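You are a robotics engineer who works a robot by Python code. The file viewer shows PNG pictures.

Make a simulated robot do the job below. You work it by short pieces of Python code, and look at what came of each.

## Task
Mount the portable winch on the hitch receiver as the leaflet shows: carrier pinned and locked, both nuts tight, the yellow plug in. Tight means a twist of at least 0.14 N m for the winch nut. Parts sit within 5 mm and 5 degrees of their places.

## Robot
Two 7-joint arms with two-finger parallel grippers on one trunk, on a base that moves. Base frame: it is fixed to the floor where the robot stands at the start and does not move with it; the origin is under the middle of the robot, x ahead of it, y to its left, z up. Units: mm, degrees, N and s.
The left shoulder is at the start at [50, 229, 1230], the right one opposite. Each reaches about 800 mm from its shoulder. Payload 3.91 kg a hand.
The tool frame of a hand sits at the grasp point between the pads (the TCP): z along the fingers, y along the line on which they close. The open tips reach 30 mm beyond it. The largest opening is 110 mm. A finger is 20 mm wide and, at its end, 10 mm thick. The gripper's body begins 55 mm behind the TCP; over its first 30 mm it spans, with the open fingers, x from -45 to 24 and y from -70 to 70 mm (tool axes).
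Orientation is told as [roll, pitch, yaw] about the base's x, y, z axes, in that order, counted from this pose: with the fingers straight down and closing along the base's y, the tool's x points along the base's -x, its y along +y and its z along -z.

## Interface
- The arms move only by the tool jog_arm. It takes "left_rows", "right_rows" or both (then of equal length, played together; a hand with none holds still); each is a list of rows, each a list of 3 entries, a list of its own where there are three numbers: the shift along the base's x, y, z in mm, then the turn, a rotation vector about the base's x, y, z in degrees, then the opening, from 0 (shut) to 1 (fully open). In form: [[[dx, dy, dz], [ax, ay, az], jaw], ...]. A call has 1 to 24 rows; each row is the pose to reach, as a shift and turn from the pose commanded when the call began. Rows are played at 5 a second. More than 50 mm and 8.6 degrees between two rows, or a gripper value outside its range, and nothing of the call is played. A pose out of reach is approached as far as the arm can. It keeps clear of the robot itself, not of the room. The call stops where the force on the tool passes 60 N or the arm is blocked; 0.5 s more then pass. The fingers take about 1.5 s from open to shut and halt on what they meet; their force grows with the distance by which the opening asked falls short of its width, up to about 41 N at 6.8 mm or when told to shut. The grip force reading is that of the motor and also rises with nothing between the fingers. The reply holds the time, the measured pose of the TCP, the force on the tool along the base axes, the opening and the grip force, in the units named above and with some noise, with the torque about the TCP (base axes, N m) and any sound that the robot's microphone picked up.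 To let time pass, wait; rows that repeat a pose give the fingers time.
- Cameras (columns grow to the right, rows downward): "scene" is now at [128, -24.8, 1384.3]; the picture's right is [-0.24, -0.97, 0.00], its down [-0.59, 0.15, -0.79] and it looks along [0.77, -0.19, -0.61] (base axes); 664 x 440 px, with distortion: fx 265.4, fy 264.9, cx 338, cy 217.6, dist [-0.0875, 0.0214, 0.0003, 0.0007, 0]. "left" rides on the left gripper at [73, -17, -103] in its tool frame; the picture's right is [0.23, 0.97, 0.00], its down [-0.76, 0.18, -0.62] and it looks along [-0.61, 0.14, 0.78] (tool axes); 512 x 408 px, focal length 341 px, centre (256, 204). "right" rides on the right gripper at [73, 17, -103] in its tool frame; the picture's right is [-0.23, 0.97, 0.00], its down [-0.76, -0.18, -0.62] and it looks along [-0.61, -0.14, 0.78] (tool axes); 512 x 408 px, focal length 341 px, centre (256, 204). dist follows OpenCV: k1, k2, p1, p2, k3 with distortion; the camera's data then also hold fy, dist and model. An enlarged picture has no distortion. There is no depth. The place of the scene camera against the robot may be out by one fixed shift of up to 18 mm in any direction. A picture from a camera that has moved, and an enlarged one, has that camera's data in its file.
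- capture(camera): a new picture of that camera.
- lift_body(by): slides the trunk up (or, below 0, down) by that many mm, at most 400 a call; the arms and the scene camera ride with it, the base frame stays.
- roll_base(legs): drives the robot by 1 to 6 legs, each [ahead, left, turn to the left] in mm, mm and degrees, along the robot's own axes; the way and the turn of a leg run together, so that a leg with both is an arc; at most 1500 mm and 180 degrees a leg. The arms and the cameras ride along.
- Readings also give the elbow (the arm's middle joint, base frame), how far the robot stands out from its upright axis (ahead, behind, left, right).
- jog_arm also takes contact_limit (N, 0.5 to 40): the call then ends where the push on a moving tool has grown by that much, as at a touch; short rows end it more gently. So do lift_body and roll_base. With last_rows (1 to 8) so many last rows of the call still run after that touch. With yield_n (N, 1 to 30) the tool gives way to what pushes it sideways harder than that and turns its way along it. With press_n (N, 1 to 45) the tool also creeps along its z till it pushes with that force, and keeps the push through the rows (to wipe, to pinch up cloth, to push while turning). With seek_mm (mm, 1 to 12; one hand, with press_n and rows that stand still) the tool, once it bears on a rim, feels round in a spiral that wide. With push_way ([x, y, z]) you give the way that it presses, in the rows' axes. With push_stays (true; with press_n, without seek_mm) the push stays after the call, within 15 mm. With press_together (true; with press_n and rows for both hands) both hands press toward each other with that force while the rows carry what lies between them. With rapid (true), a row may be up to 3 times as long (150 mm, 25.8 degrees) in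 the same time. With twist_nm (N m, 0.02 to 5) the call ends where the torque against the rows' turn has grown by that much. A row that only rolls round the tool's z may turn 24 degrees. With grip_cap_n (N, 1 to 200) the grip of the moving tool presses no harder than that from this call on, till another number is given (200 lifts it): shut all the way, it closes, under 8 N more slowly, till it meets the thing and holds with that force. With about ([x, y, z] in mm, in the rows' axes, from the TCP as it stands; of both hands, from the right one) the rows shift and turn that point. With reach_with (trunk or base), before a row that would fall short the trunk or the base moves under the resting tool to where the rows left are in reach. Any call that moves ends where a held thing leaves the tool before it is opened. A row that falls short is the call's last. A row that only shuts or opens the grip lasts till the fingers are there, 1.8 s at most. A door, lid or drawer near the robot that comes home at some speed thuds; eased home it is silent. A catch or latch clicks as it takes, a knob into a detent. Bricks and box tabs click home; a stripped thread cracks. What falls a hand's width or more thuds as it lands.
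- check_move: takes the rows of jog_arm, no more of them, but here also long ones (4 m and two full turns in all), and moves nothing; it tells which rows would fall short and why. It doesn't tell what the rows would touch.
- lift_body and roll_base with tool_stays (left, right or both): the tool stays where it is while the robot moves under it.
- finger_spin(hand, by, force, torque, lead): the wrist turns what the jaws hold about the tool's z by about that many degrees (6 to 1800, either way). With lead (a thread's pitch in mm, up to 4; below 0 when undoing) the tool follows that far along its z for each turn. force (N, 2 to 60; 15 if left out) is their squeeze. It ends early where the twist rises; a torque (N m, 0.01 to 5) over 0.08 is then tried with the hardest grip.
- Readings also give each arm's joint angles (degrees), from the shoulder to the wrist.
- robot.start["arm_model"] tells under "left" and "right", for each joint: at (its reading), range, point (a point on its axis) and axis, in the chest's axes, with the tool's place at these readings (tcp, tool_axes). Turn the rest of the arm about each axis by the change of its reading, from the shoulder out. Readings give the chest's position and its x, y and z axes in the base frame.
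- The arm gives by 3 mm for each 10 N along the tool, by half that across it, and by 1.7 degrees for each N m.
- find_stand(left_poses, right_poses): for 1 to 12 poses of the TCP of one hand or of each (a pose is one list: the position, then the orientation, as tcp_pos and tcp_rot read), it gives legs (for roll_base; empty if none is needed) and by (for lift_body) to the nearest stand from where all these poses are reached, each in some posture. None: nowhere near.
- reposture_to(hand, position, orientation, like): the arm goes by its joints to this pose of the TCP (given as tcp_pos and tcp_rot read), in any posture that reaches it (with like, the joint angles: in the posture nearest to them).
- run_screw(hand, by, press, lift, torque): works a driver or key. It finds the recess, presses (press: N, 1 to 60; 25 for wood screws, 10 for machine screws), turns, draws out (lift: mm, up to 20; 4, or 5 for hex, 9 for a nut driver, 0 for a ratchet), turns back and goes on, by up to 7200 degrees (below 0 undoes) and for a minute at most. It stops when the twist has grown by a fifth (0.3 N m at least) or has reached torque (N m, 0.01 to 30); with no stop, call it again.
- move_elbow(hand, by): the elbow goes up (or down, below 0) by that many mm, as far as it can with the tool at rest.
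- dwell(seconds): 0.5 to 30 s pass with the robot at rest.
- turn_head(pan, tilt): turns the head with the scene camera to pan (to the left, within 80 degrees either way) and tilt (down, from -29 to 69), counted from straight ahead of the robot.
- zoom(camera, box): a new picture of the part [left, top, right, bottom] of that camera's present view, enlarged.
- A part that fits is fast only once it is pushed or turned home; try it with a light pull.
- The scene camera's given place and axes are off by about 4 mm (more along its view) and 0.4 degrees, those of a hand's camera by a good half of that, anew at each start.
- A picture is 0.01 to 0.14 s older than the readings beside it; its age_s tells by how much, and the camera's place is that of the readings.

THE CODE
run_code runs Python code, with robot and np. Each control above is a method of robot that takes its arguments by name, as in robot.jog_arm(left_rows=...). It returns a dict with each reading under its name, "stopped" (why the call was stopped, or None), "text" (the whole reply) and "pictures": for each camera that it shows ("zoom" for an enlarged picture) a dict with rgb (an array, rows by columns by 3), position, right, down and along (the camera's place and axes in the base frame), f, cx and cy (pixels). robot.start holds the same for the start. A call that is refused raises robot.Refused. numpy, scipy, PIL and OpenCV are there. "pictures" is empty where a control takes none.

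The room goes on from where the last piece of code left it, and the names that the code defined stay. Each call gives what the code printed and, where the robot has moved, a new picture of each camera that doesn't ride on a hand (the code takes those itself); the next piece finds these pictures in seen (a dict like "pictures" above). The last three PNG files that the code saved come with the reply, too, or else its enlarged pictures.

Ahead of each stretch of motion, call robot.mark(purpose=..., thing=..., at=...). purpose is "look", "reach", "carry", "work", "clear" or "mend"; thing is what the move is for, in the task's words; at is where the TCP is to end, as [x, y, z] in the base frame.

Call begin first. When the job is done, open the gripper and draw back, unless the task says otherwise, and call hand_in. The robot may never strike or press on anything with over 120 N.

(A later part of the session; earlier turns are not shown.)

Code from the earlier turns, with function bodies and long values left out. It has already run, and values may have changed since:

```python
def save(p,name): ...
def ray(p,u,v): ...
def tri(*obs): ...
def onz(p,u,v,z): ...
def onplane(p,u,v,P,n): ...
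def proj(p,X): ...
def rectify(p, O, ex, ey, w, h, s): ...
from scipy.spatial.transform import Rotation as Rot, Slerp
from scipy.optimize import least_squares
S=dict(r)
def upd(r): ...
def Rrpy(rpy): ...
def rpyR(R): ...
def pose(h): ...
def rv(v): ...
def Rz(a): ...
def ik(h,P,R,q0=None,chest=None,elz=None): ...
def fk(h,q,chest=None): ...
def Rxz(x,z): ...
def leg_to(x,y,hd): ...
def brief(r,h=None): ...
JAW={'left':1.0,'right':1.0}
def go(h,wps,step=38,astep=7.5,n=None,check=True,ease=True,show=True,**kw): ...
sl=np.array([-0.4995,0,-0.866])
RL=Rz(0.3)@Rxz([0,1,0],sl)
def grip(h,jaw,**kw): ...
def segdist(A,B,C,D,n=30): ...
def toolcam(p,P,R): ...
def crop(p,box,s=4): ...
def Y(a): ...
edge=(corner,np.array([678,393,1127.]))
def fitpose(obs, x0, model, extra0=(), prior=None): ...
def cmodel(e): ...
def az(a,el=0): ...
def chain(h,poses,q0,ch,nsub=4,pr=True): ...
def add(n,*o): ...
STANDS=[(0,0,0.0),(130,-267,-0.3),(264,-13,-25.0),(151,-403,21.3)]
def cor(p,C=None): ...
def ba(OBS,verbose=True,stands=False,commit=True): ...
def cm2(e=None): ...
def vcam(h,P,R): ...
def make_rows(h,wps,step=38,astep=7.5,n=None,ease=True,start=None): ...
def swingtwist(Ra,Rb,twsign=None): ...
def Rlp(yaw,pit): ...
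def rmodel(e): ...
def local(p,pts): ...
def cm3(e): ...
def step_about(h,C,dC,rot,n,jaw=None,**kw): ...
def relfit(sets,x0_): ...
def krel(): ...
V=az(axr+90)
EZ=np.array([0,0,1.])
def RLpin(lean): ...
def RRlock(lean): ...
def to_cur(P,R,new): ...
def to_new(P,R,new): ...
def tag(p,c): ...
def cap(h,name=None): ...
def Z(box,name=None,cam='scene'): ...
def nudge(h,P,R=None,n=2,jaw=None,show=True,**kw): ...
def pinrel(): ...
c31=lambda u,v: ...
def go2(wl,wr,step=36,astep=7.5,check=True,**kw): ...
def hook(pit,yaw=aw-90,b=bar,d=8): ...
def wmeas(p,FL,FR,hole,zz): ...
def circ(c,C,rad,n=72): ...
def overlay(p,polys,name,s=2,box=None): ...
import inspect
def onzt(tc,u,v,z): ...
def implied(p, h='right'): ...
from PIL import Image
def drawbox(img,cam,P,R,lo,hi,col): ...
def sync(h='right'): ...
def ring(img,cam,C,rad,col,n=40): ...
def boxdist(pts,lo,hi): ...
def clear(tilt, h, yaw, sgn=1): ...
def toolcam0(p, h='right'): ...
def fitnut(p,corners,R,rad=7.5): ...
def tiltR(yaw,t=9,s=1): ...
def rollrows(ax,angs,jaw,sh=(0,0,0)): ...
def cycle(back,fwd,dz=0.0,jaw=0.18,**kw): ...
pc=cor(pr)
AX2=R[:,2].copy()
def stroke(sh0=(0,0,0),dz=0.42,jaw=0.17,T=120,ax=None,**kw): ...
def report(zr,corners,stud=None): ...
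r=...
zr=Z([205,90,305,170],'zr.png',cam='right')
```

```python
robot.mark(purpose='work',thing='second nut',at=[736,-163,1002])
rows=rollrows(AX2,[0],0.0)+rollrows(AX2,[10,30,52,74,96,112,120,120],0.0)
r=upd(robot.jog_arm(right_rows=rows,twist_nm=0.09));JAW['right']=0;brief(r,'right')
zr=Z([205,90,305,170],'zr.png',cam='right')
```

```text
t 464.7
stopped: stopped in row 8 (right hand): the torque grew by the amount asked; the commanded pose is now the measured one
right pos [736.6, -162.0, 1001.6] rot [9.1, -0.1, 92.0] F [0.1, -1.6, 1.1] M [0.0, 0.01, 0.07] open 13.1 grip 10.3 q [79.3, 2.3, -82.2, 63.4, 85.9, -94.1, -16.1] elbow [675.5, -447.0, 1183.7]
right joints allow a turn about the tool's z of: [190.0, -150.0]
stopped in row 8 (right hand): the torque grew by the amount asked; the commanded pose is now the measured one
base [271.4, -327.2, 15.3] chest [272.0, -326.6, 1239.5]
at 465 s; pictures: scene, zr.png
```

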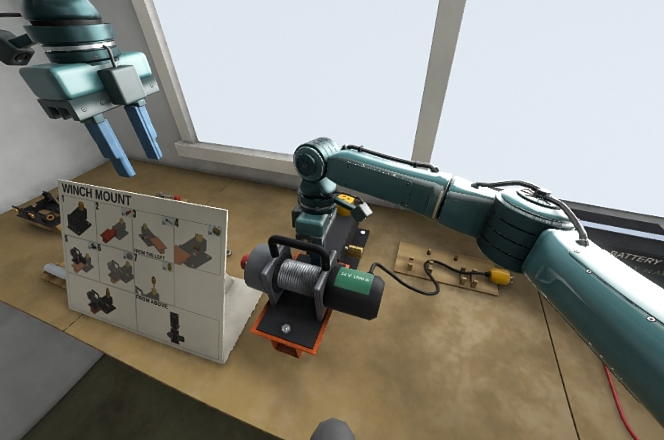

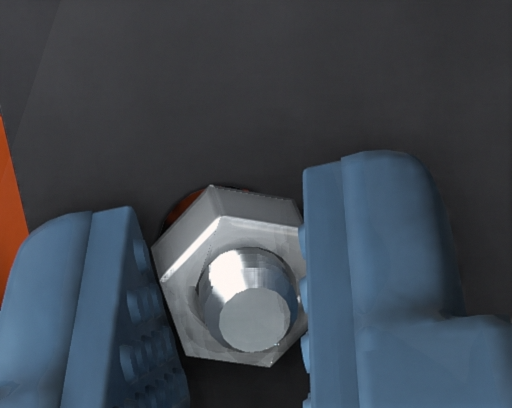

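```python
x,off=report(zr,[(220,217),(np.nan,0),(np.nan,0),(269,367),(187,355),(159,281)],(255,320))
```

```text
[  2.7   1.2  29.  -85.1] 0.4 flat yaw 34.9 overlap 2.6 offset [ 0.6 -0.4 -0.1]
stud stands out 4.7 (miss 2.2 px)
at 465 s; pictures: none, as the robot has not moved
```

```python
P,R=pose('right')
NT=P+R@(x[:3]-[2.3,1.5,0]);print(NT)
Rv=Y(95);Pt=NT-Rv@np.array([0,0,26.6]);print(Pt)
robot.mark(purpose='work',thing='second nut',at=[float(a) for a in Pt])
JAW['right']=0.17
rows=[[[0,0,0],[0,0,0],0.17]]
for f in (0.4,0.8,1.0):
    v=Rot.from_matrix(Rv@R.T).as_rotvec(degrees=True)*f;Rf=rv(v)@R
    loc=(x[:3]-[2.3,1.5,0])*(1-f)+np.array([0,0,26.6])*f
    rows.append([[float(a) for a in NT-Rf@loc-P],[float(a) for a in v],0.17])
r=upd(robot.jog_arm(right_rows=rows,grip_cap_n=200));brief(r,'right')
zr=Z([205,90,305,170],'zr.png',cam='right')
```

```text
[ 732.32446646 -162.49945733  972.91689774]
[ 732.32446646 -162.49945733  999.51689774]
t 466.1
stopped: None
right pos [731.8, -161.8, 998.0] rot [0.1, -0.1, 94.8] F [0.8, 0.0, 0.4] M [0.0, 0.02, -0.02] open 18.7 grip 0.1 q [80.0, 4.4, -84.9, 72.7, 79.3, -91.0, -11.9] elbow [678.2, -455.7, 1186.8]
right joints allow a turn about the tool's z of: [200.0, -160.0]
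base [271.5, -327.1, 15.3] chest [271.9, -326.4, 1239.4]
at 466 s; pictures: scene, zr.png
```

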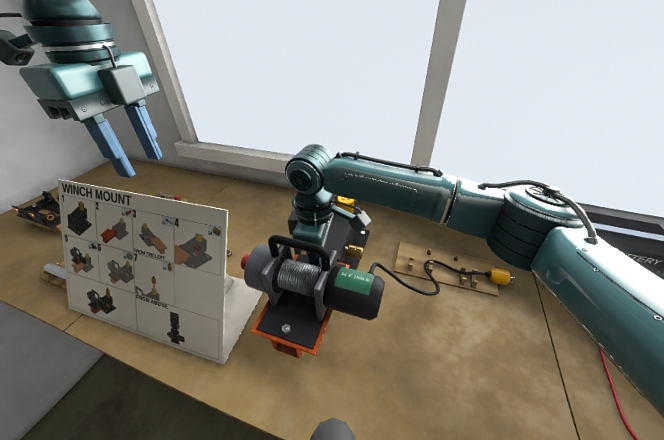

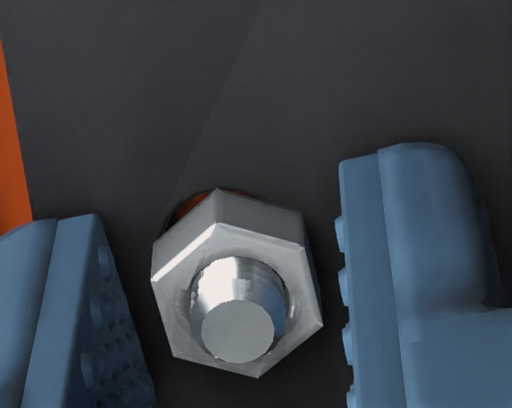

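```python
x,off=report(zr,[(216,223),(304,247),(323,325),(259,378),(173,357),(151,280)],(238,331))
s=[float(np.clip(off[0]*0.7,-1,1)),float(np.clip(off[1]*0.7,-1,1)),0]
robot.mark(purpose='work',thing='second nut',at=[732.5,-162.5,998])
r=upd(robot.jog_arm(right_rows=[[s,[0,0,0],0.15],[s,[0,0,0],0.0],[s,[0,0,0],0.0]]));JAW['right']=0;brief(r,'right')
rows=[[[0,0,0],[0,0,-1.5*(i+1)],0.0] for i in range(13)]
r=upd(robot.jog_arm(right_rows=rows,twist_nm=0.2));brief(r,'right')
zr=Z([205,90,305,170],'zr.png',cam='right')
```

```text
[  3.8   0.9  25.7 275. ] 0.7 flat yaw 35.0 overlap 5.9 offset [ 0.7 -1.4 -0. ]
stud stands out 4.5 (miss 1.0 px)
t 467.0
stopped: None
right pos [734.3, -163.5, 999.1] rot [0.2, 0.0, 94.8] F [-2.3, -1.5, 0.3] M [0.04, 0.01, 0.01] open 11.9 grip 40.8 q [80.0, 4.5, -84.9, 72.5, 79.5, -91.1, -12.2] elbow [679.0, -458.6, 1184.6]
right joints allow a turn about the tool's z of: [200.0, -160.0]
base [271.4, -327.1, 15.3] chest [271.7, -326.5, 1239.4]
t 469.2
stopped: stopped in row 5 (right hand): the torque grew by the amount asked; the commanded pose is now the measured one
right pos [734.3, -163.6, 999.1] rot [0.3, -0.2, 89.5] F [-2.0, 1.6, -0.8] M [-0.05, -0.12, -0.04] open 11.9 grip 40.3 q [79.6, 4.7, -84.3, 72.8, 79.0, -91.3, -6.7] elbow [675.8, -457.7, 1186.7]
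right joints allow a turn about the tool's z of: [180.0, -160.0]
stopped in row 5 (right hand): the torque grew by the amount asked; the commanded pose is now the measured one
base [271.5, -327.1, 15.3] chest [271.9, -326.2, 1239.4]
at 469 s; pictures: scene, zr.png
```

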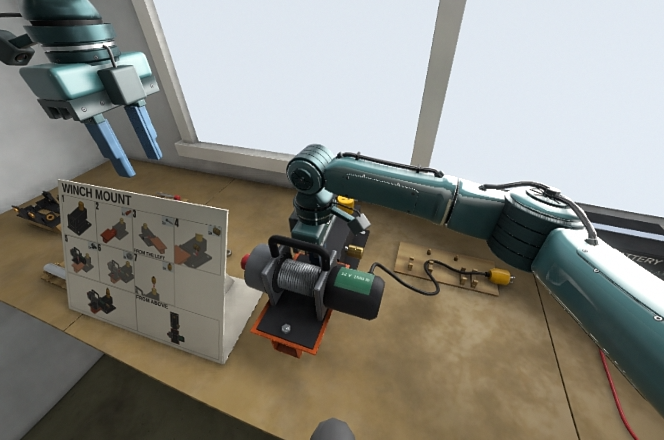

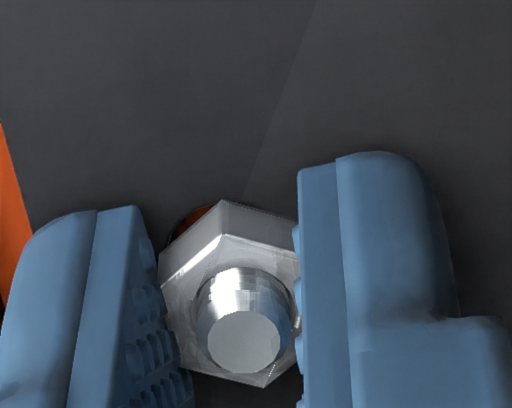

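```python
rows=[[[0,0,0],[0,0,-a],0.0] for a in (1.5,3.0,3.0,3.0)]
r=upd(robot.jog_arm(right_rows=rows));brief(r,'right')
zr=Z([205,90,305,170],'zr.png',cam='right')
```

```text
t 470.0
stopped: None
right pos [734.2, -163.6, 999.1] rot [0.2, -0.3, 87.1] F [-0.3, 0.6, 0.6] M [-0.01, 0.04, 0.14] open 11.9 grip 41.1 q [79.5, 4.7, -84.2, 72.9, 78.8, -91.4, -4.3] elbow [675.0, -459.7, 1182.7]
right joints allow a turn about the tool's z of: [180.0, -160.0]
base [271.5, -327.1, 15.3] chest [272.0, -326.3, 1239.4]
at 470 s; pictures: scene, zr.png
```

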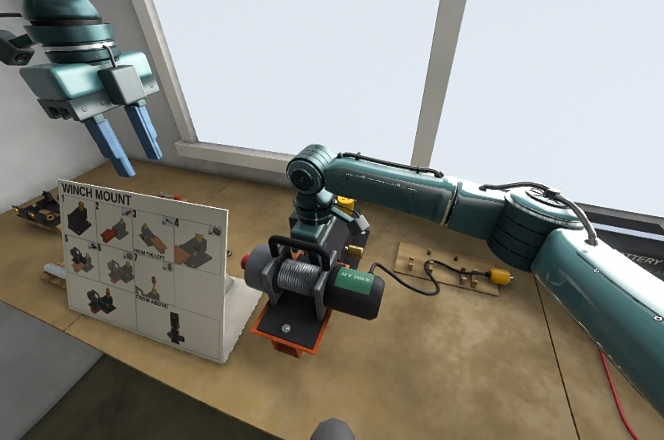

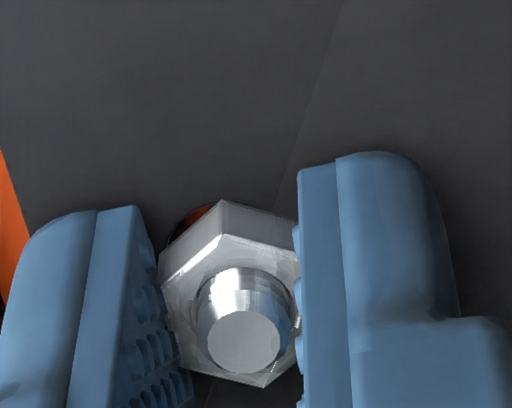

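```python
rows=[[[0,0,0],[0,0,-a],0.0] for a in (1.4,2.8,4.2,4.2,4.2)]
r=upd(robot.jog_arm(right_rows=rows));brief(r,'right')
zr=Z([205,90,305,170],'zr.png',cam='right')
```

```text
t 471.1
stopped: None
right pos [734.2, -163.7, 999.1] rot [0.0, -0.3, 83.0] F [-0.6, 0.6, 0.2] M [-0.03, -0.08, 0.28] open 12.0 grip 40.8 q [79.3, 4.7, -83.9, 73.1, 78.4, -91.5, -0.1] elbow [675.4, -459.4, 1184.9]
right joints allow a turn about the tool's z of: [180.0, -170.0]
base [271.5, -327.1, 15.3] chest [272.0, -326.3, 1239.4]
at 471 s; pictures: scene, zr.png
```

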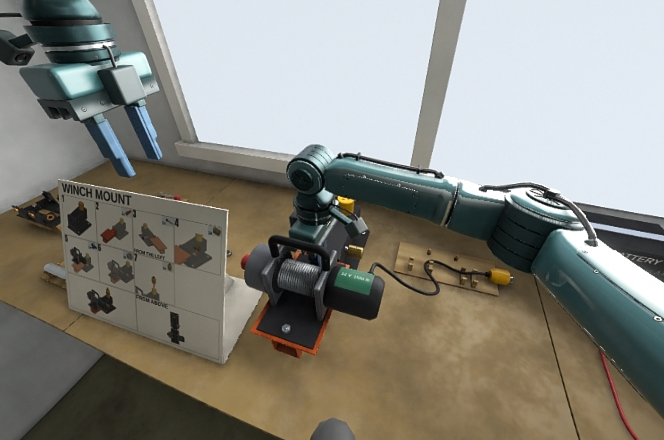

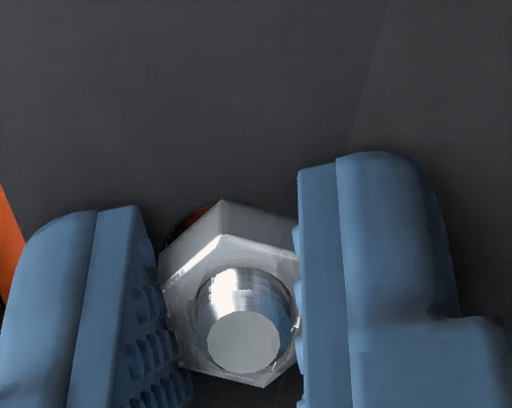

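```python
zp=Z([485,258,525,292],'zp.png');zk=Z([325,180,365,220],'zk.png')
Image.fromarray(pc['rgb'][0:130,100:320]).resize((880,520),Image.BICUBIC).save('old.png')
```

```text
at 471 s; pictures: zp.png, zk.png, old.png
```

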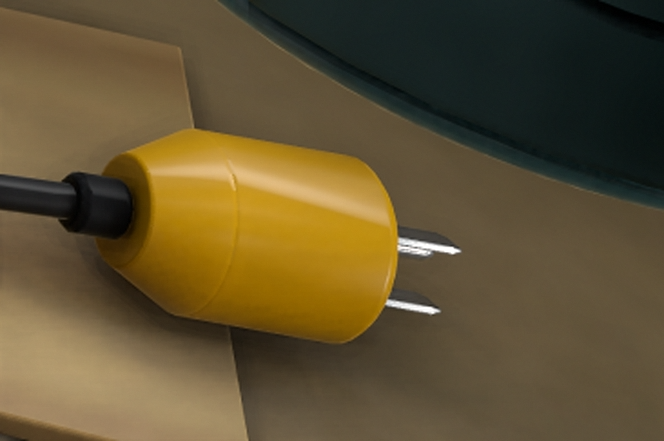

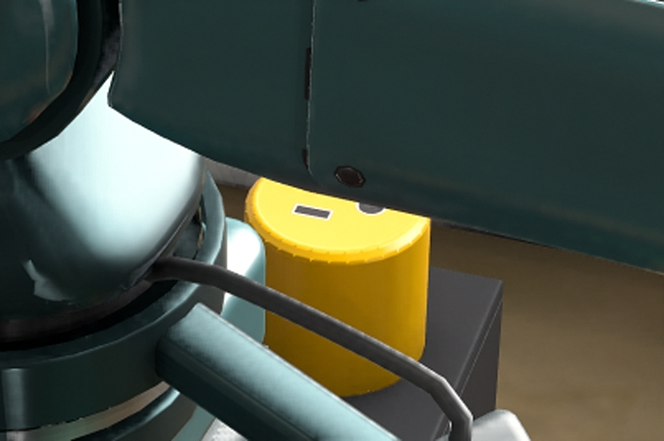

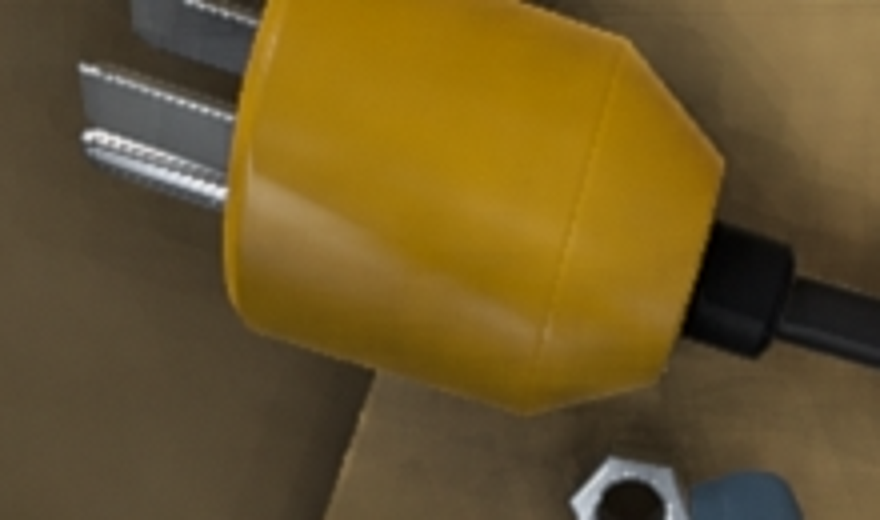

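```python
cp=cor(zp)
A1,e1=tri((cp,461,250),(pc,120,16.75));A2,e2=tri((cp,447,236),(pc,121.75,32.5));B2,e3=tri((cp,427,298),(pc,133.25,7.5))
print(A1,e1,A2,e2,B2,e3)
print('neck end',tri((cp,72,203),(pc,298,75.5)))
print('w',(A2-A1).round(1),'sep',(A2-B2).round(1))
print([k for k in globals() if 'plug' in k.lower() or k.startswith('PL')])
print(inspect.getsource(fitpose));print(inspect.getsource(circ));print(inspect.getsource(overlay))
```

```text
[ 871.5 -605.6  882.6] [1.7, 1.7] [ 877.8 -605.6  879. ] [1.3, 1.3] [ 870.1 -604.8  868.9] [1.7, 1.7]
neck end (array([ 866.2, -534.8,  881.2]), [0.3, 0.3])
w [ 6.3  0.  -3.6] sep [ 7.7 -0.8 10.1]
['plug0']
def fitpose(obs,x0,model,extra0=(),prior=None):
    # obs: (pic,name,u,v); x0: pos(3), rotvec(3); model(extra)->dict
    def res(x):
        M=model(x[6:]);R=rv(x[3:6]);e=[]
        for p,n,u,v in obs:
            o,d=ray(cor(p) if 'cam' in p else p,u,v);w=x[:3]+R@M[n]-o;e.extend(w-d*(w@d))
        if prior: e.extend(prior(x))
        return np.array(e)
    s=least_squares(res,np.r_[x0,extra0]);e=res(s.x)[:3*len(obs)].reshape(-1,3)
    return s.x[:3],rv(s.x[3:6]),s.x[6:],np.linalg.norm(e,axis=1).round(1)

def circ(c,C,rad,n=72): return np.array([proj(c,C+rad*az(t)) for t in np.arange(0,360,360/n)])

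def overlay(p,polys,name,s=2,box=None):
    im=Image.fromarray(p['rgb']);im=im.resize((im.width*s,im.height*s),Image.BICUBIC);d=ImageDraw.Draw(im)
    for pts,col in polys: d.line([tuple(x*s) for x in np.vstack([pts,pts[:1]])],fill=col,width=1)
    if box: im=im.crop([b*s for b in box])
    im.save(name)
at 471 s; pictures: none, as the robot has not moved
```

```python
def unit(v): v=np.array(v,float);return v/np.linalg.norm(v)
pa=unit([0.111,-0.988,-0.108]);pg=unit([0.83,0,-0.56]);pg=unit(pg-pa*(pg@pa));psd=np.cross(pa,pg)
Rplug=np.column_stack([pg,psd,pa]);print(np.linalg.det(Rplug))
G=np.array([866.2,-534.8,881.2])+39*pa+[0,0,2.5]
Rsock=np.column_stack([-V,np.cross(-EZ,-V),-EZ]);SK=np.array([919.7,-173.3,1005.5]);Gs=SK+[0,0,15]
def plugposes(al,beta=0,t=10):
    upv=unit(EZ-pa*(EZ@pa));upv=rv(beta*pa)@upv
    d=np.cos(np.radians(al))*pa-np.sin(np.radians(al))*upv
    xx=unit(upv-d*(upv@d));R1=Rxz(xx,d);P1=G-(30-t)*d
    R2=Rsock@Rplug.T@R1;P2=Gs-(30-t)*R2[:,2]
    return P1,R1,P2,R2
P1,R1,P2,R2=plugposes(40);print(P1,rpyR(R1),P2,rpyR(R2),R2[:,2])
print(RL,sl,edge)
```

```text
1.0000000000000002
[ 868.9832132  -559.57310491  893.92338819] [-6.36110936e-15  4.38003643e+01  9.64101966e+01] [ 909.41110683 -165.59227389 1035.82088886] [ 6.36110936e-15 -4.00000000e+01 -3.68380090e+01] [ 0.51444466 -0.38538631 -0.76604444]
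[[-0.00523596  0.86622367 -0.49962901]
 [ 0.99998629  0.00453558 -0.00261608]
 [ 0.         -0.49963586 -0.86623554]] [-0.4995  0.     -0.866 ] (array([ 678.,  -29., 1127.]), array([ 678.,  393., 1127.]))
at 471 s; pictures: none, as the robot has not moved
```

```python
for ch in [(271.5,-327,1239,15.3),(290,-200,1239,0),(295,-240,1239,5),(295,-230,1239,-3)]:
    print(ch)
    q0=[80,40,-95,80,90,-80,-20]
    chain('right',[((760,-200,1100),Y(85)),((830,-420,1060),rv([-25,0,0])@Y(92)),(P1-60*R1[:,2],R1),(P1,R1),(P1+[0,10,100],R1),((880,-330,1090),Y(40)),(P2+[0,0,40],R2),(P2,R2)],S['right_joint angles'],ch)
    chain('left',[((700,181,1230),Y(-90)),(np.array([673.4,181.5,1113.5])-55*np.array(sl),RL),((673.4,181.5,1113.5),RL),((650,90,1113.5),RL),(np.array([650,90,1113.5])-55*np.array(sl),RL)],S['left_joint angles'],ch)
```

```text
(271.5, -327, 1239, 15.3)
   r [ 760. -200. 1100.] [  88.   10.  -78.   75.   85. -101.   -5.] err 0 el [ 687. -486. 1234.] marg 14.0
   r [ 830. -420. 1060.] [  89.   32.  -90.   81.   78. -112.  -30.] err 0 el [ 683. -602. 1235.] marg 3.0
   r [ 864. -518.  937.] [  80.   32. -105.   71.   61. -103.  -38.] err 0 el [ 678. -607. 1187.] marg 12.0
   r [ 869. -560.  894.] [  76.   35. -107.   68.   59.  -95.  -40.] err 0 el [ 670. -622. 1170.] marg 20.0
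   r [ 869. -550.  994.] [  87.   39. -105.   78.   62. -106.  -42.] err 0 el [ 671. -641. 1219.] marg 9.0
   r [ 880. -330. 1090.] [ 89.  23. -79.  63.  84. -99.  14.] err 0 el [ 690. -559. 1236.] marg 16.0
   r [ 909. -166. 1076.] [ 88. -23. -90.  15.  49. -87.  91.] err 5.6 el [ 611. -327. 1230.] marg 0.0
   r [ 909. -166. 1036.] [ 84. -23. -90.  15.  46. -84.  93.] err 7.1 el [ 609. -327. 1209.] marg 0.0
   l [ 700.  181. 1230.] [ 128.   40. -127.   59.  119.  -96.  -94.] err 0 el [ 404.  143. 1380.] marg 19.0
   l [ 701.  182. 1161.] [ 109.   19. -147.   26.  132. -115. -111.] err 4.2 el [ 511.   69. 1321.] marg 0.0
   l [ 673.  182. 1114.] [ 113.   26. -147.   44.  132. -106. -103.] err 0 el [ 484.  100. 1333.] marg 0.0
   l [ 650.   90. 1114.] [ 123.   27. -146.   71.  136.  -98.  -85.] err 0 el [ 461.   99. 1377.] marg 1.0
   l [ 677.   90. 1161.] [ 122.   22. -144.   59.  138. -107.  -89.] err 0 el [ 477.   78. 1380.] marg 3.0
(290, -200, 1239, 0)
   r [ 760. -200. 1100.] [  88.   12.  -78.   84.   87. -101.  -14.] err 0 el [ 647. -473. 1232.] marg 14.0
   r [ 830. -420. 1060.] [  91.   28.  -92.   78.   74. -107.  -44.] err 0 el [ 623. -557. 1241.] marg 8.0
   r [ 864. -518.  937.] [  81.   26. -107.   64.   56.  -94.  -51.] err 0 el [ 622. -548. 1188.] marg 21.0
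   r [ 869. -560.  894.] [  77.   27. -109.   57.   54.  -86.  -54.] err 0 el [ 616. -552. 1167.] marg 29.0
   r [ 869. -550.  994.] [  87.   32. -107.   69.   58.  -97.  -56.] err 0 el [ 614. -575. 1221.] marg 18.0
   r [ 880. -330. 1090.] [ 89.  18. -79.  59.  84. -98.   0.] err 0 el [ 641. -507. 1238.] marg 17.0
   r [ 909. -166. 1076.] [ 87. -14. -89.  44.  47. -93.  94.] err 0 el [ 636. -336. 1226.] marg 9.0
   r [ 909. -166. 1036.] [ 83. -14. -91.  43.  45. -90.  96.] err 0 el [ 634. -333. 1205.] marg 9.0
   l [ 700.  181. 1230.] [ 148.   64. -130.   98.  114. -100.  -62.] err 0 el [ 431.  301. 1358.] marg 15.0
   l [ 701.  182. 1161.] [ 129.   51. -135.   81.  125. -110.  -70.] err 0 el [ 508.  262. 1358.] marg 5.0
   l [ 673.  182. 1114.] [ 129.   57. -138.   91.  122. -104.  -66.] err 0 el [ 491.  281. 1341.] marg 9.0
   l [ 650.   90. 1114.] [ 128.   51. -134.  103.  129.  -97.  -52.] err 0 el [ 510.  261. 1356.] marg 13.0
   l [ 677.   90. 1161.] [ 130.   47. -131.   94.  133. -104.  -54.] err 0 el [ 519.  246. 1371.] marg 11.0
(295, -240, 1239, 5)
   r [ 760. -200. 1100.] [  88.   12.  -78.   85.   87. -102.   -8.] err 0 el [ 675. -482. 1231.] marg 13.0
   r [ 830. -420. 1060.] [  90.   31.  -91.   84.   76. -110.  -37.] err 0 el [ 652. -582. 1238.] marg 5.0
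   r [ 864. -518.  937.] [  81.   30. -107.   72.   57.  -98.  -45.] err 0 el [ 649. -579. 1189.] marg 17.0
   r [ 869. -560.  894.] [  77.   32. -109.   66.   55.  -91.  -47.] err 0 el [ 641. -588. 1171.] marg 24.0
   r [ 869. -550.  994.] [  87.   36. -106.   77.   59. -101.  -49.] err 0 el [ 639. -608. 1222.] marg 14.0
   r [ 880. -330. 1090.] [ 88.  22. -78.  66.  84. -99.   8.] err 0 el [ 667. -537. 1234.] marg 16.0
   r [ 909. -166. 1076.] [ 87. -13. -88.  43.  47. -95.  97.] err 0 el [ 652. -347. 1225.] marg 10.0
   r [ 909. -166. 1036.] [ 83. -14. -90.  42.  45. -92.  99.] err 0 el [ 649. -344. 1204.] marg 9.0
   l [ 700.  181. 1230.] [ 144.   59. -130.   91.  115.  -98.  -71.] err 0 el [ 414.  260. 1370.] marg 17.0
   l [ 701.  182. 1161.] [ 125.   46. -134.   73.  124. -111.  -78.] err 0 el [ 499.  220. 1358.] marg 4.0
   l [ 673.  182. 1114.] [ 125.   51. -136.   83.  121. -105.  -75.] err 0 el [ 481.  240. 1343.] marg 10.0
   l [ 650.   90. 1114.] [ 126.   48. -133.   97.  128.  -99.  -59.] err 0 el [ 489.  229. 1356.] marg 14.0
   l [ 677.   90. 1161.] [ 128.   43. -131.   88.  131. -106.  -62.] err 0 el [ 501.  211. 1373.] marg 9.0
(295, -230, 1239, -3)
   r [ 760. -200. 1100.] [  88.    3.  -78.   77.   86. -101.  -14.] err 0 el [ 643. -472. 1235.] marg 14.0
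   r [ 830. -420. 1060.] [  91.   19.  -93.   74.   76. -107.  -43.] err 0 el [ 627. -561. 1245.] marg 8.0
   r [ 864. -518.  937.] [  81.   18. -108.   60.   58.  -95.  -50.] err 0 el [ 625. -553. 1187.] marg 20.0
   r [ 869. -560.  894.] [  77.   19. -110.   54.   56.  -87.  -53.] err 0 el [ 618. -559. 1165.] marg 28.0
   r [ 869. -550.  994.] [  88.   23. -108.   66.   60.  -98.  -54.] err 0 el [ 618. -582. 1221.] marg 17.0
   r [ 880. -330. 1090.] [ 90.   9. -80.  53.  84. -98.   0.] err 0 el [ 640. -507. 1241.] marg 17.0
   r [ 909. -166. 1076.] [ 88. -23. -90.  35.  48. -88.  92.] err 7.8 el [ 617. -336. 1228.] marg 0.0
   r [ 909. -166. 1036.] [ 83. -23. -90.  35.  44. -86.  94.] err 9.1 el [ 615. -336. 1204.] marg 0.0
   l [ 700.  181. 1230.] [ 150.   73. -129.   98.  108. -107.  -65.] err 0 el [ 435.  285. 1324.] marg 8.0
   l [ 701.  182. 1161.] [ 132.   60. -135.   83.  119. -115.  -71.] err 0 el [ 503.  251. 1340.] marg 0.0
   l [ 673.  182. 1114.] [ 132.   66. -138.   92.  116. -109.  -68.] err 0 el [ 483.  269. 1318.] marg 6.0
   l [ 650.   90. 1114.] [ 132.   62. -136.  105.  124. -102.  -52.] err 0 el [ 500.  255. 1334.] marg 11.0
   l [ 677.   90. 1161.] [ 134.   56. -133.   97.  129. -108.  -55.] err 0 el [ 512.  238. 1356.] marg 7.0
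at 471 s; pictures: none, as the robot has not moved
```

```python
P,R=pose('right')
Ppre=P1-50*R1[:,2]
robot.mark(purpose='reach',thing='yellow plug',at=[float(a) for a in Ppre])
JAW['right']=0.17
def mix(Ra,Rb,f): return Slerp([0,1],Rot.from_matrix([Ra,Rb]))(f).as_matrix()
w=[(P+[0.5,0,22],Y(85),0.17),((742,-168,1062),Y(87),0.2),((785,-260,1085),Y(90),0.3),((835,-410,1030),mix(Y(92),R1,0.5),0.42),(Ppre-35*R1[:,2],R1,0.45),(Ppre,R1,0.45)]
rows=[[[0,0,0],[0,0,0],0.17]]+make_rows('right',w,step=34);print(len(rows));c=robot.check_move(right_rows=rows)['text'];print(c)
if 'every row' in c:
    r=upd(robot.jog_arm(right_rows=rows));JAW['right']=0.45;brief(r,'right')
    pr=cap('right','r.png');zr=Z([150,20,370,196],'zr.png',cam='right');zp=Z([440,225,540,305],'zp.png')
```

```text
18
every row is in reach
t 475.4
stopped: None
right pos [864.6, -525.1, 929.1] rot [0.0, 44.0, 95.6] F [0.2, -0.9, -0.4] M [-0.01, 0.0, 0.02] open 48.8 grip 0.1 q [80.3, 32.0, -107.4, 70.4, 62.1, -100.9, -37.3] elbow [677.9, -606.3, 1189.2]
right joints allow a turn about the tool's z of: [220.0, -140.0]
base [271.5, -327.1, 15.3] chest [271.2, -326.1, 1240.0]
at 475 s; pictures: scene, r.png, zr.png, zp.png
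```

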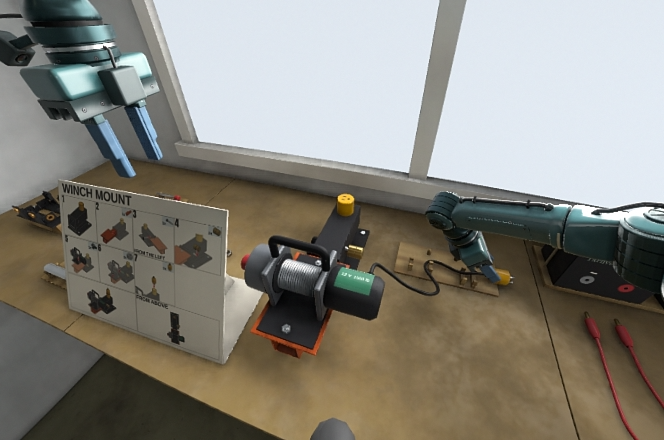

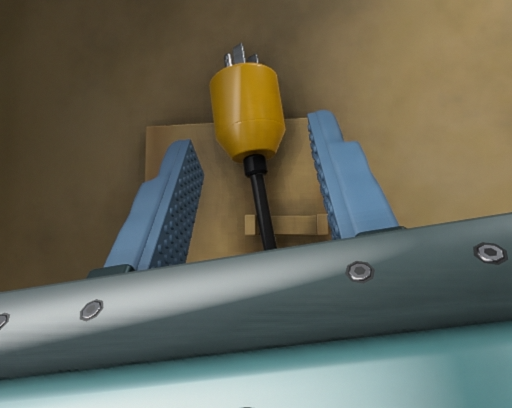

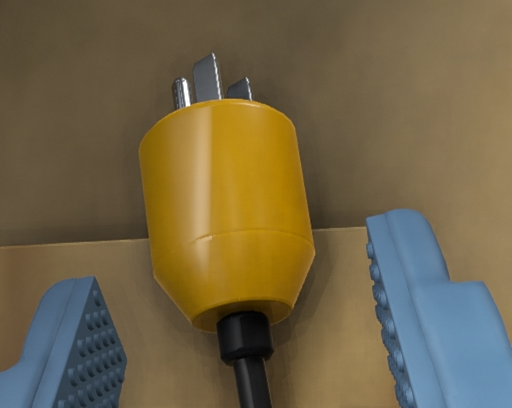

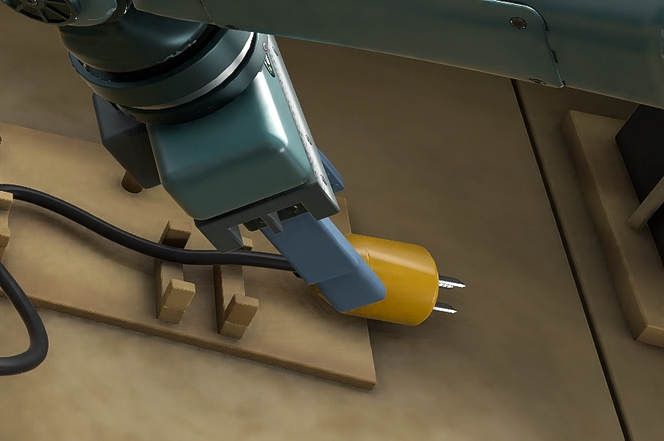

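```python
def plugmodel(F,Rp,r=17.0):
    # F: centre of the face; Rp columns g,s,a
    th=np.linspace(0,2*np.pi,48);ringf=lambda z,rad,c=(0,0):np.array([F+Rp@[c[0]+rad*np.cos(t),c[1]+rad*np.sin(t),z] for t in th])
    L=[ringf(0,r),ringf(-30,r),ringf(-45,9.5),ringf(-54,5),ringf(17,2.4,(8,0))]
    for s in(6.35,-6.35): L.append(np.array([F+Rp@[a,s,z] for a,z in[(-7.4,0),(-7.4,16),(-0.9,16),(-0.9,0),(-7.4,0)]]))
    return L
def draw(p,cam,L,name,s=2):
    overlay(p,[(np.array([proj(cam,X) for X in l]),(255,0,0)) for l in L],name,s)
P,R=pose('right');tc=toolcam0(zr)
Fw=np.array([866.2,-534.8,881.2])+54*pa
draw(zr,tc,plugmodel(R.T@(Fw-P),R.T@Rplug),'ov.png');draw(zp,cor(zp),plugmodel(Fw,Rplug),'ov2.png')
```

```text
at 475 s; pictures: ov.png, ov2.png
```

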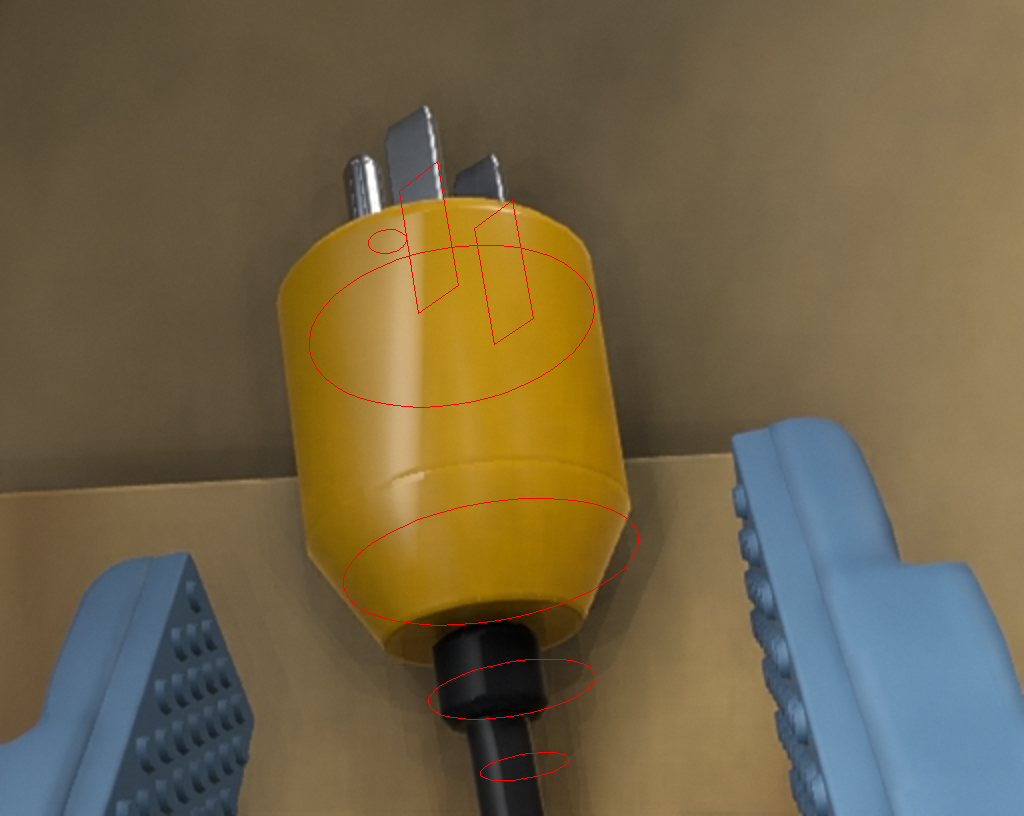

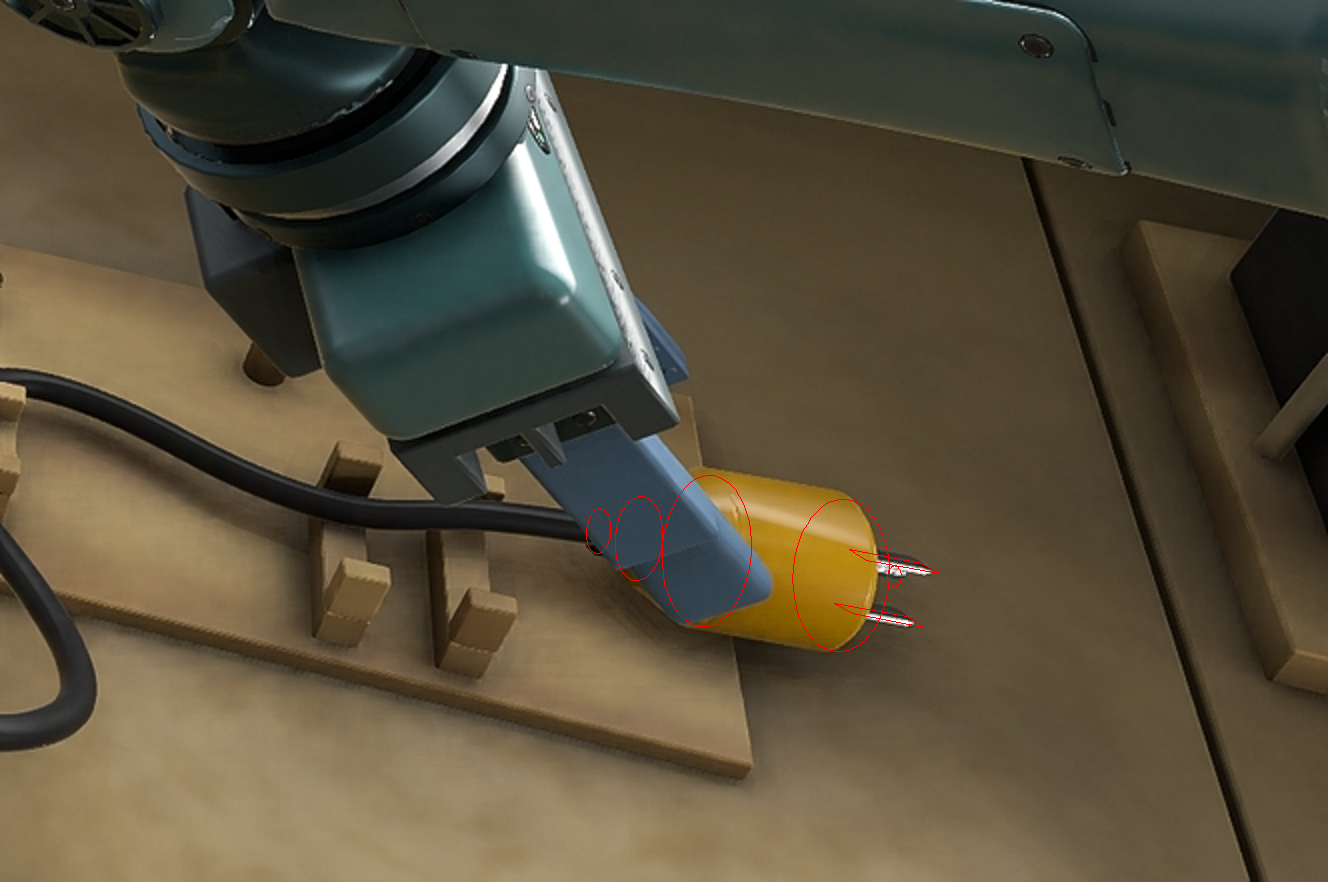

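```python
def projf(p,X):
    w=np.atleast_2d(X)-p['position'];z=w@p['along'];return np.column_stack([p['cx']+p['f']*(w@p['right'])/z,p['cy']+p['f']*(w@p['down'])/z])
TH=np.linspace(0,2*np.pi,721)
def ringd(cam,C,Rp,rad,pts):
    Q=projf(cam,C+rad*(np.outer(np.cos(TH),Rp[:,0])+np.outer(np.sin(TH),Rp[:,1])));out=[]
    for p in np.array(pts,float):
        i=min(np.argmin(np.linalg.norm(Q-p,axis=1)),len(Q)-2);t=unit(Q[i+1]-Q[i]);d=p-Q[i];out.append(d[0]*t[1]-d[1]*t[0])
    return out
def pres(cam,F,Rp,m,o):
    r,Lc,Lk,rk,Lb,g0,wb,sb,gp,Lp=m;e=[];sc=np.linalg.norm(F-cam['position'])/cam['f']
    if 'face' in o: e+=ringd(cam,F-0.5*Rp[:,2],Rp,r-0.3,o['face'])
    if 'sh' in o: e+=ringd(cam,F-Lc*Rp[:,2],Rp,r,o['sh'])
    if 'cone' in o: e+=ringd(cam,F-Lk*Rp[:,2],Rp,rk,o['cone'])
    pts={'A1':(g0-wb/2,sb,Lb),'A2':(g0+wb/2,sb,Lb),'B1':(g0-wb/2,-sb,Lb),'B2':(g0+wb/2,-sb,Lb),'G':(gp,0,Lp)}
    for k in pts:
        if k in o: e+=list(projf(cam,F+Rp@np.array(pts[k]))[0]-o[k])
    return list(np.array(e)*sc)
oh=dict(face=[(139,152),(160,121),(200,102),(240,99),(275,109),(294,126)],sh=[(154,275),(175,248),(210,236),(260,229),(300,238),(315,253)],cone=[(192,322),(215,305),(250,298),(280,301),(293,308)],A1=(214,53),A2=(193,67),B1=(248,77),B2=(228,88),G=(181,81))
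osn=dict(face=[(360,157),(388,190),(397,240),(388,295),(365,330),(343,343)],sh=[(193,128),(225,155),(240,220),(228,275),(205,307),(180,316)],cone=[(128,153),(150,175),(150,215),(135,255),(112,267),(97,245)],A1=(461,250),A2=(447,236),B1=(441,311),B2=(427,298))
def f(x):
    Rp=rv(x[6:9])@Rplug;m=x[9:]
    return np.array(pres(tc,R.T@(x[:3]-P),R.T@Rp,m,oh)+pres(cp,x[3:6],Rp,m,osn)+list((x[:3]-x[3:6])*0.1)+[(m[7]-6.35)*0.5,(m[8]-m[5]-12)*0.5])
x0=np.r_[Fw,Fw,0,0,0,18,30,45,11,16,-4,6.4,6.35,8,17]
s=least_squares(f,x0,diff_step=None,jac='3-point',x_scale=1);xs=s.x
print(xs.round(1),np.sqrt(np.mean(s.fun**2)).round(2))
PM=xs[9:];Rplug2=rv(xs[6:9])@Rplug;print(Rplug2.round(3));print('face in tool',R.T@(xs[:3]-P))
```

```text
[ 872.8 -590.7  881.9  871.4 -585.4  877.6   -1.7   -6.5   -2.1   18.2
   29.5   41.6   11.1   16.5   -3.9    5.7    6.4    8.    20.3] 0.25
[[ 0.884  0.46   0.085]
 [ 0.106 -0.021 -0.994]
 [-0.456  0.888 -0.067]]
face in tool [14.79296476 -1.76747312 79.883665  ]
at 475 s; pictures: none, as the robot has not moved
```

```python
Ft_=R.T@(xs[:3]-P);rayd=unit(Ft_-tc['position']);Ft_=Ft_+2.5*rayd-[2.3,1.5,1.6]
Gw=P+R@Ft_-15*Rplug2[:,2];Rg=Rz(-0.7)@R;Pg=Gw-20*Rg[:,2];print(Gw,Pg,Pg-P)
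robot.mark(purpose='reach',thing='yellow plug',at=[float(a) for a in Pg])
lat=(Pg-P)-Rg[:,2]*((Pg-P)@Rg[:,2])
rows=make_rows('right',[(P+lat*0.9+Rg[:,2]*18,Rg,0.45),(Pg,Rg,0.45)],step=11)
r=upd(robot.jog_arm(right_rows=rows,contact_limit=8));brief(r,'right')
zr=Z([160,40,360,230],'zr.png',cam='right');zp=Z([440,225,540,305],'zp.png')
```

```text
[ 873.15496056 -574.00176476  880.25101387] [ 871.96824895 -560.15937276  894.63780988] [  7.36824895 -35.05937276 -34.46219012]
t 478.0
stopped: None
right pos [871.9, -559.5, 895.3] rot [-0.2, 43.9, 95.1] F [-0.1, 0.0, -0.1] M [0.01, 0.02, 0.01] open 48.8 grip 0.1 q [76.6, 33.8, -108.2, 66.1, 59.8, -95.2, -39.5] elbow [674.4, -617.0, 1171.8]
right joints allow a turn about the tool's z of: [220.0, -130.0]
base [271.5, -327.1, 15.3] chest [271.2, -326.1, 1240.0]
at 478 s; pictures: scene, zr.png, zp.png
```

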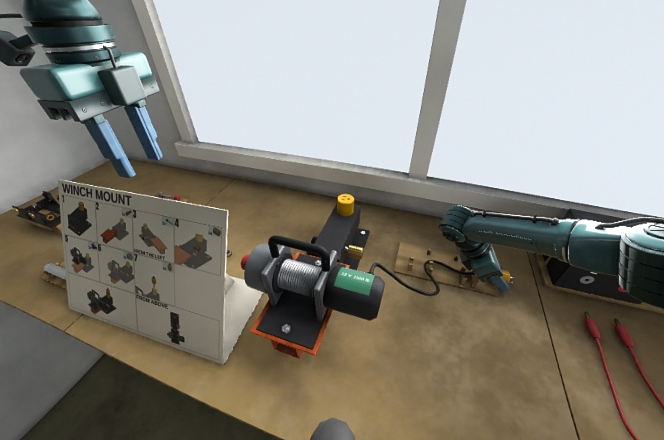

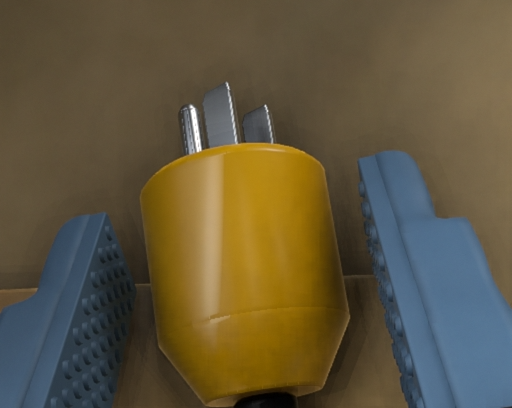

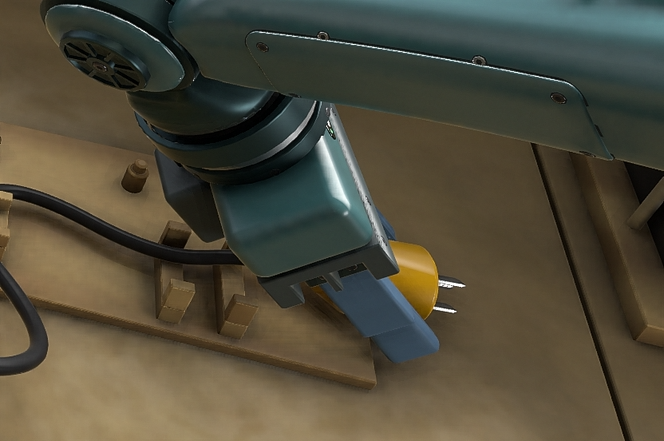

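```python
r=grip('right',0.0)
P,R=pose('right')
if 28<r['right_opening']<38:
    robot.mark(purpose='carry',thing='yellow plug',at=[872,-505,1010])
    r=go('right',[(P+[0,3,35],R,0),((872,-505,1010),rv([10,0,0])@R,0)],step=26)
pr=cap('right');zr=Z([160,40,360,230],'zr.png',cam='right');zp=Z([360,170,560,320],'zp.png')
```

```text
t 478.8
stopped: None
right pos [871.7, -559.5, 895.3] rot [-0.1, 44.0, 95.1] F [-0.9, -0.2, 0.3] M [-0.04, 0.0, 0.03] open 33.0 grip 41.0 q [76.6, 33.8, -108.2, 66.2, 59.7, -95.2, -39.5] elbow [674.4, -617.0, 1171.8]
right joints allow a turn about the tool's z of: [220.0, -130.0]
base [271.5, -327.1, 15.3] chest [271.1, -326.1, 1240.0]
8 rows
t 480.9
stopped: None
right pos [871.0, -505.4, 1011.4] rot [-1.1, 34.1, 94.3] F [0.1, 0.0, -1.1] M [-0.04, -0.01, -0.01] open 33.0 grip 40.7 q [88.1, 36.7, -100.5, 76.6, 68.9, -104.2, -40.1] elbow [677.0, -628.9, 1226.1]
right joints allow a turn about the tool's z of: [220.0, -130.0]
base [271.5, -327.1, 15.3] chest [271.3, -326.1, 1239.8]
at 481 s; pictures: scene, zr.png, zp.png
```

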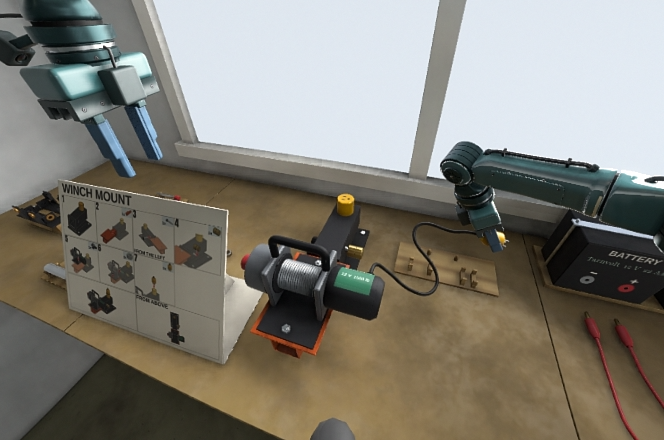

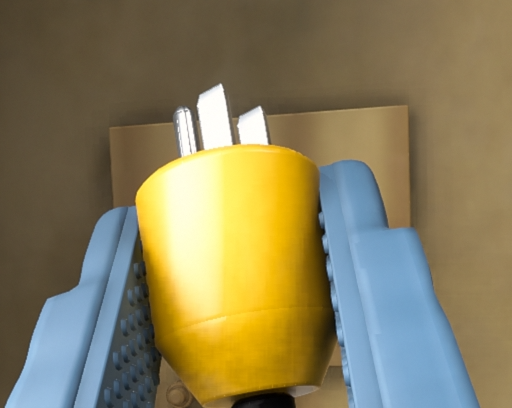

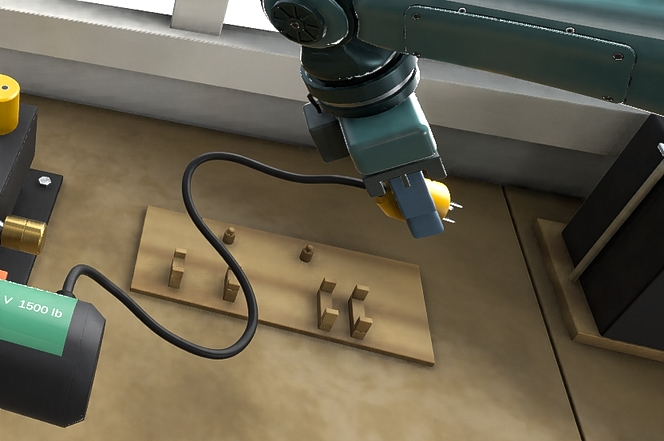

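```python
P,R=pose('right');tc=toolcam0(zr)
oh2=dict(face=[(136,200),(150,175),(190,154),(240,145),(290,149),(315,163)],sh=[(158,350),(175,335),(210,319),(260,309),(305,309),(333,322)],cone=[(205,404),(235,393),(275,387),(315,387)],A1=(222,84),A2=(198,96),B1=(261,106),B2=(237,118),G=(182,110))
R0=Rg.T@Rplug2;F0=np.array([0,0,20.])+15*R0[:,2]+[2.3,1.5,1.6]
s=least_squares(lambda x:np.array(pres(tc,x[:3],rv(x[3:])@R0,PM,oh2)),np.r_[F0,0,0,0],jac='3-point')
Ftool=s.x[:3];Rptool=rv(s.x[3:])@R0;print(F0.round(1),s.x.round(1),np.sqrt(np.mean(s.fun**2)).round(2));print(Rptool.round(3))
zk0=Z([325,180,365,220],'zk.png');zq=Z([480,215,520,260],'zq.png')
NEW=(292,-205,4);print(leg_to(*NEW),to_new(P,R,NEW)[0])
```

```text
[12.4  1.5 32.7] [12.2  0.7 30.5  1.7  1.   0.9] 0.32
[[-0.319  0.656  0.684]
 [-0.904 -0.428 -0.011]
 [ 0.285 -0.621  0.73 ]]
[np.float64(40.7), np.float64(117.1), -11.3] [ 844.94129028 -497.31330709 1011.4       ]
at 481 s; pictures: zk.png, zq.png
```

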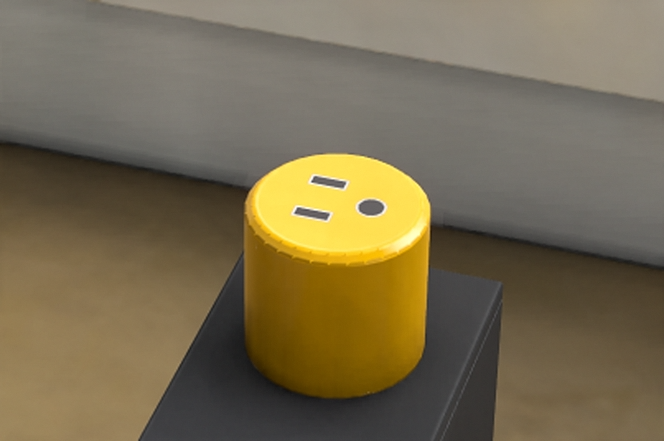

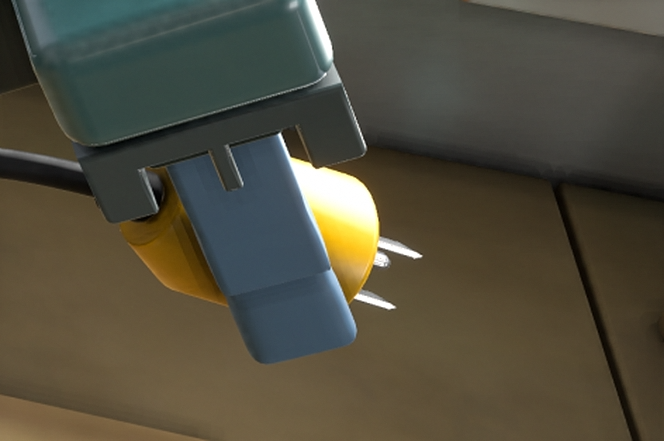

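```python
robot.mark(purpose='carry',thing='yellow plug',at=[845,-497,1011])
r=upd(robot.roll_base(legs=[[float(a) for a in leg_to(*NEW)]]));brief(r)
STANDS.append(tuple(S['robot x, y, heading']))
ps=cap('scene');u,v=proj(cor(ps),[918.7,-172,1003]);print(u,v)
zk=Z([u-24,v-12,u+24,v+20],'zk.png');pl=cap('left','l.png')
```

```text
t 482.6
stopped: None
left pos [723.2, 88.8, 1251.5] rot [-0.1, 0.0, -101.0] F [0.2, 0.3, -0.7] M [0.01, -0.01, -0.01] open 39.2 grip 0.1 q [140.5, 45.5, -124.3, 93.0, 123.1, -93.9, -66.8] elbow [464.9, 244.7, 1410.4]
right pos [844.7, -501.7, 1010.4] rot [-1.1, 34.0, 82.7] F [-0.9, -0.6, 0.1] M [-0.01, -0.02, -0.01] open 33.0 grip 40.7 q [88.1, 36.7, -100.5, 76.5, 68.9, -104.3, -40.0] elbow [628.0, -584.0, 1229.3]
base [290.5, -202.9, 3.7] chest [292.4, -207.4, 1240.6]
340.0 208.0
at 483 s; pictures: scene, zk.png, l.png
```

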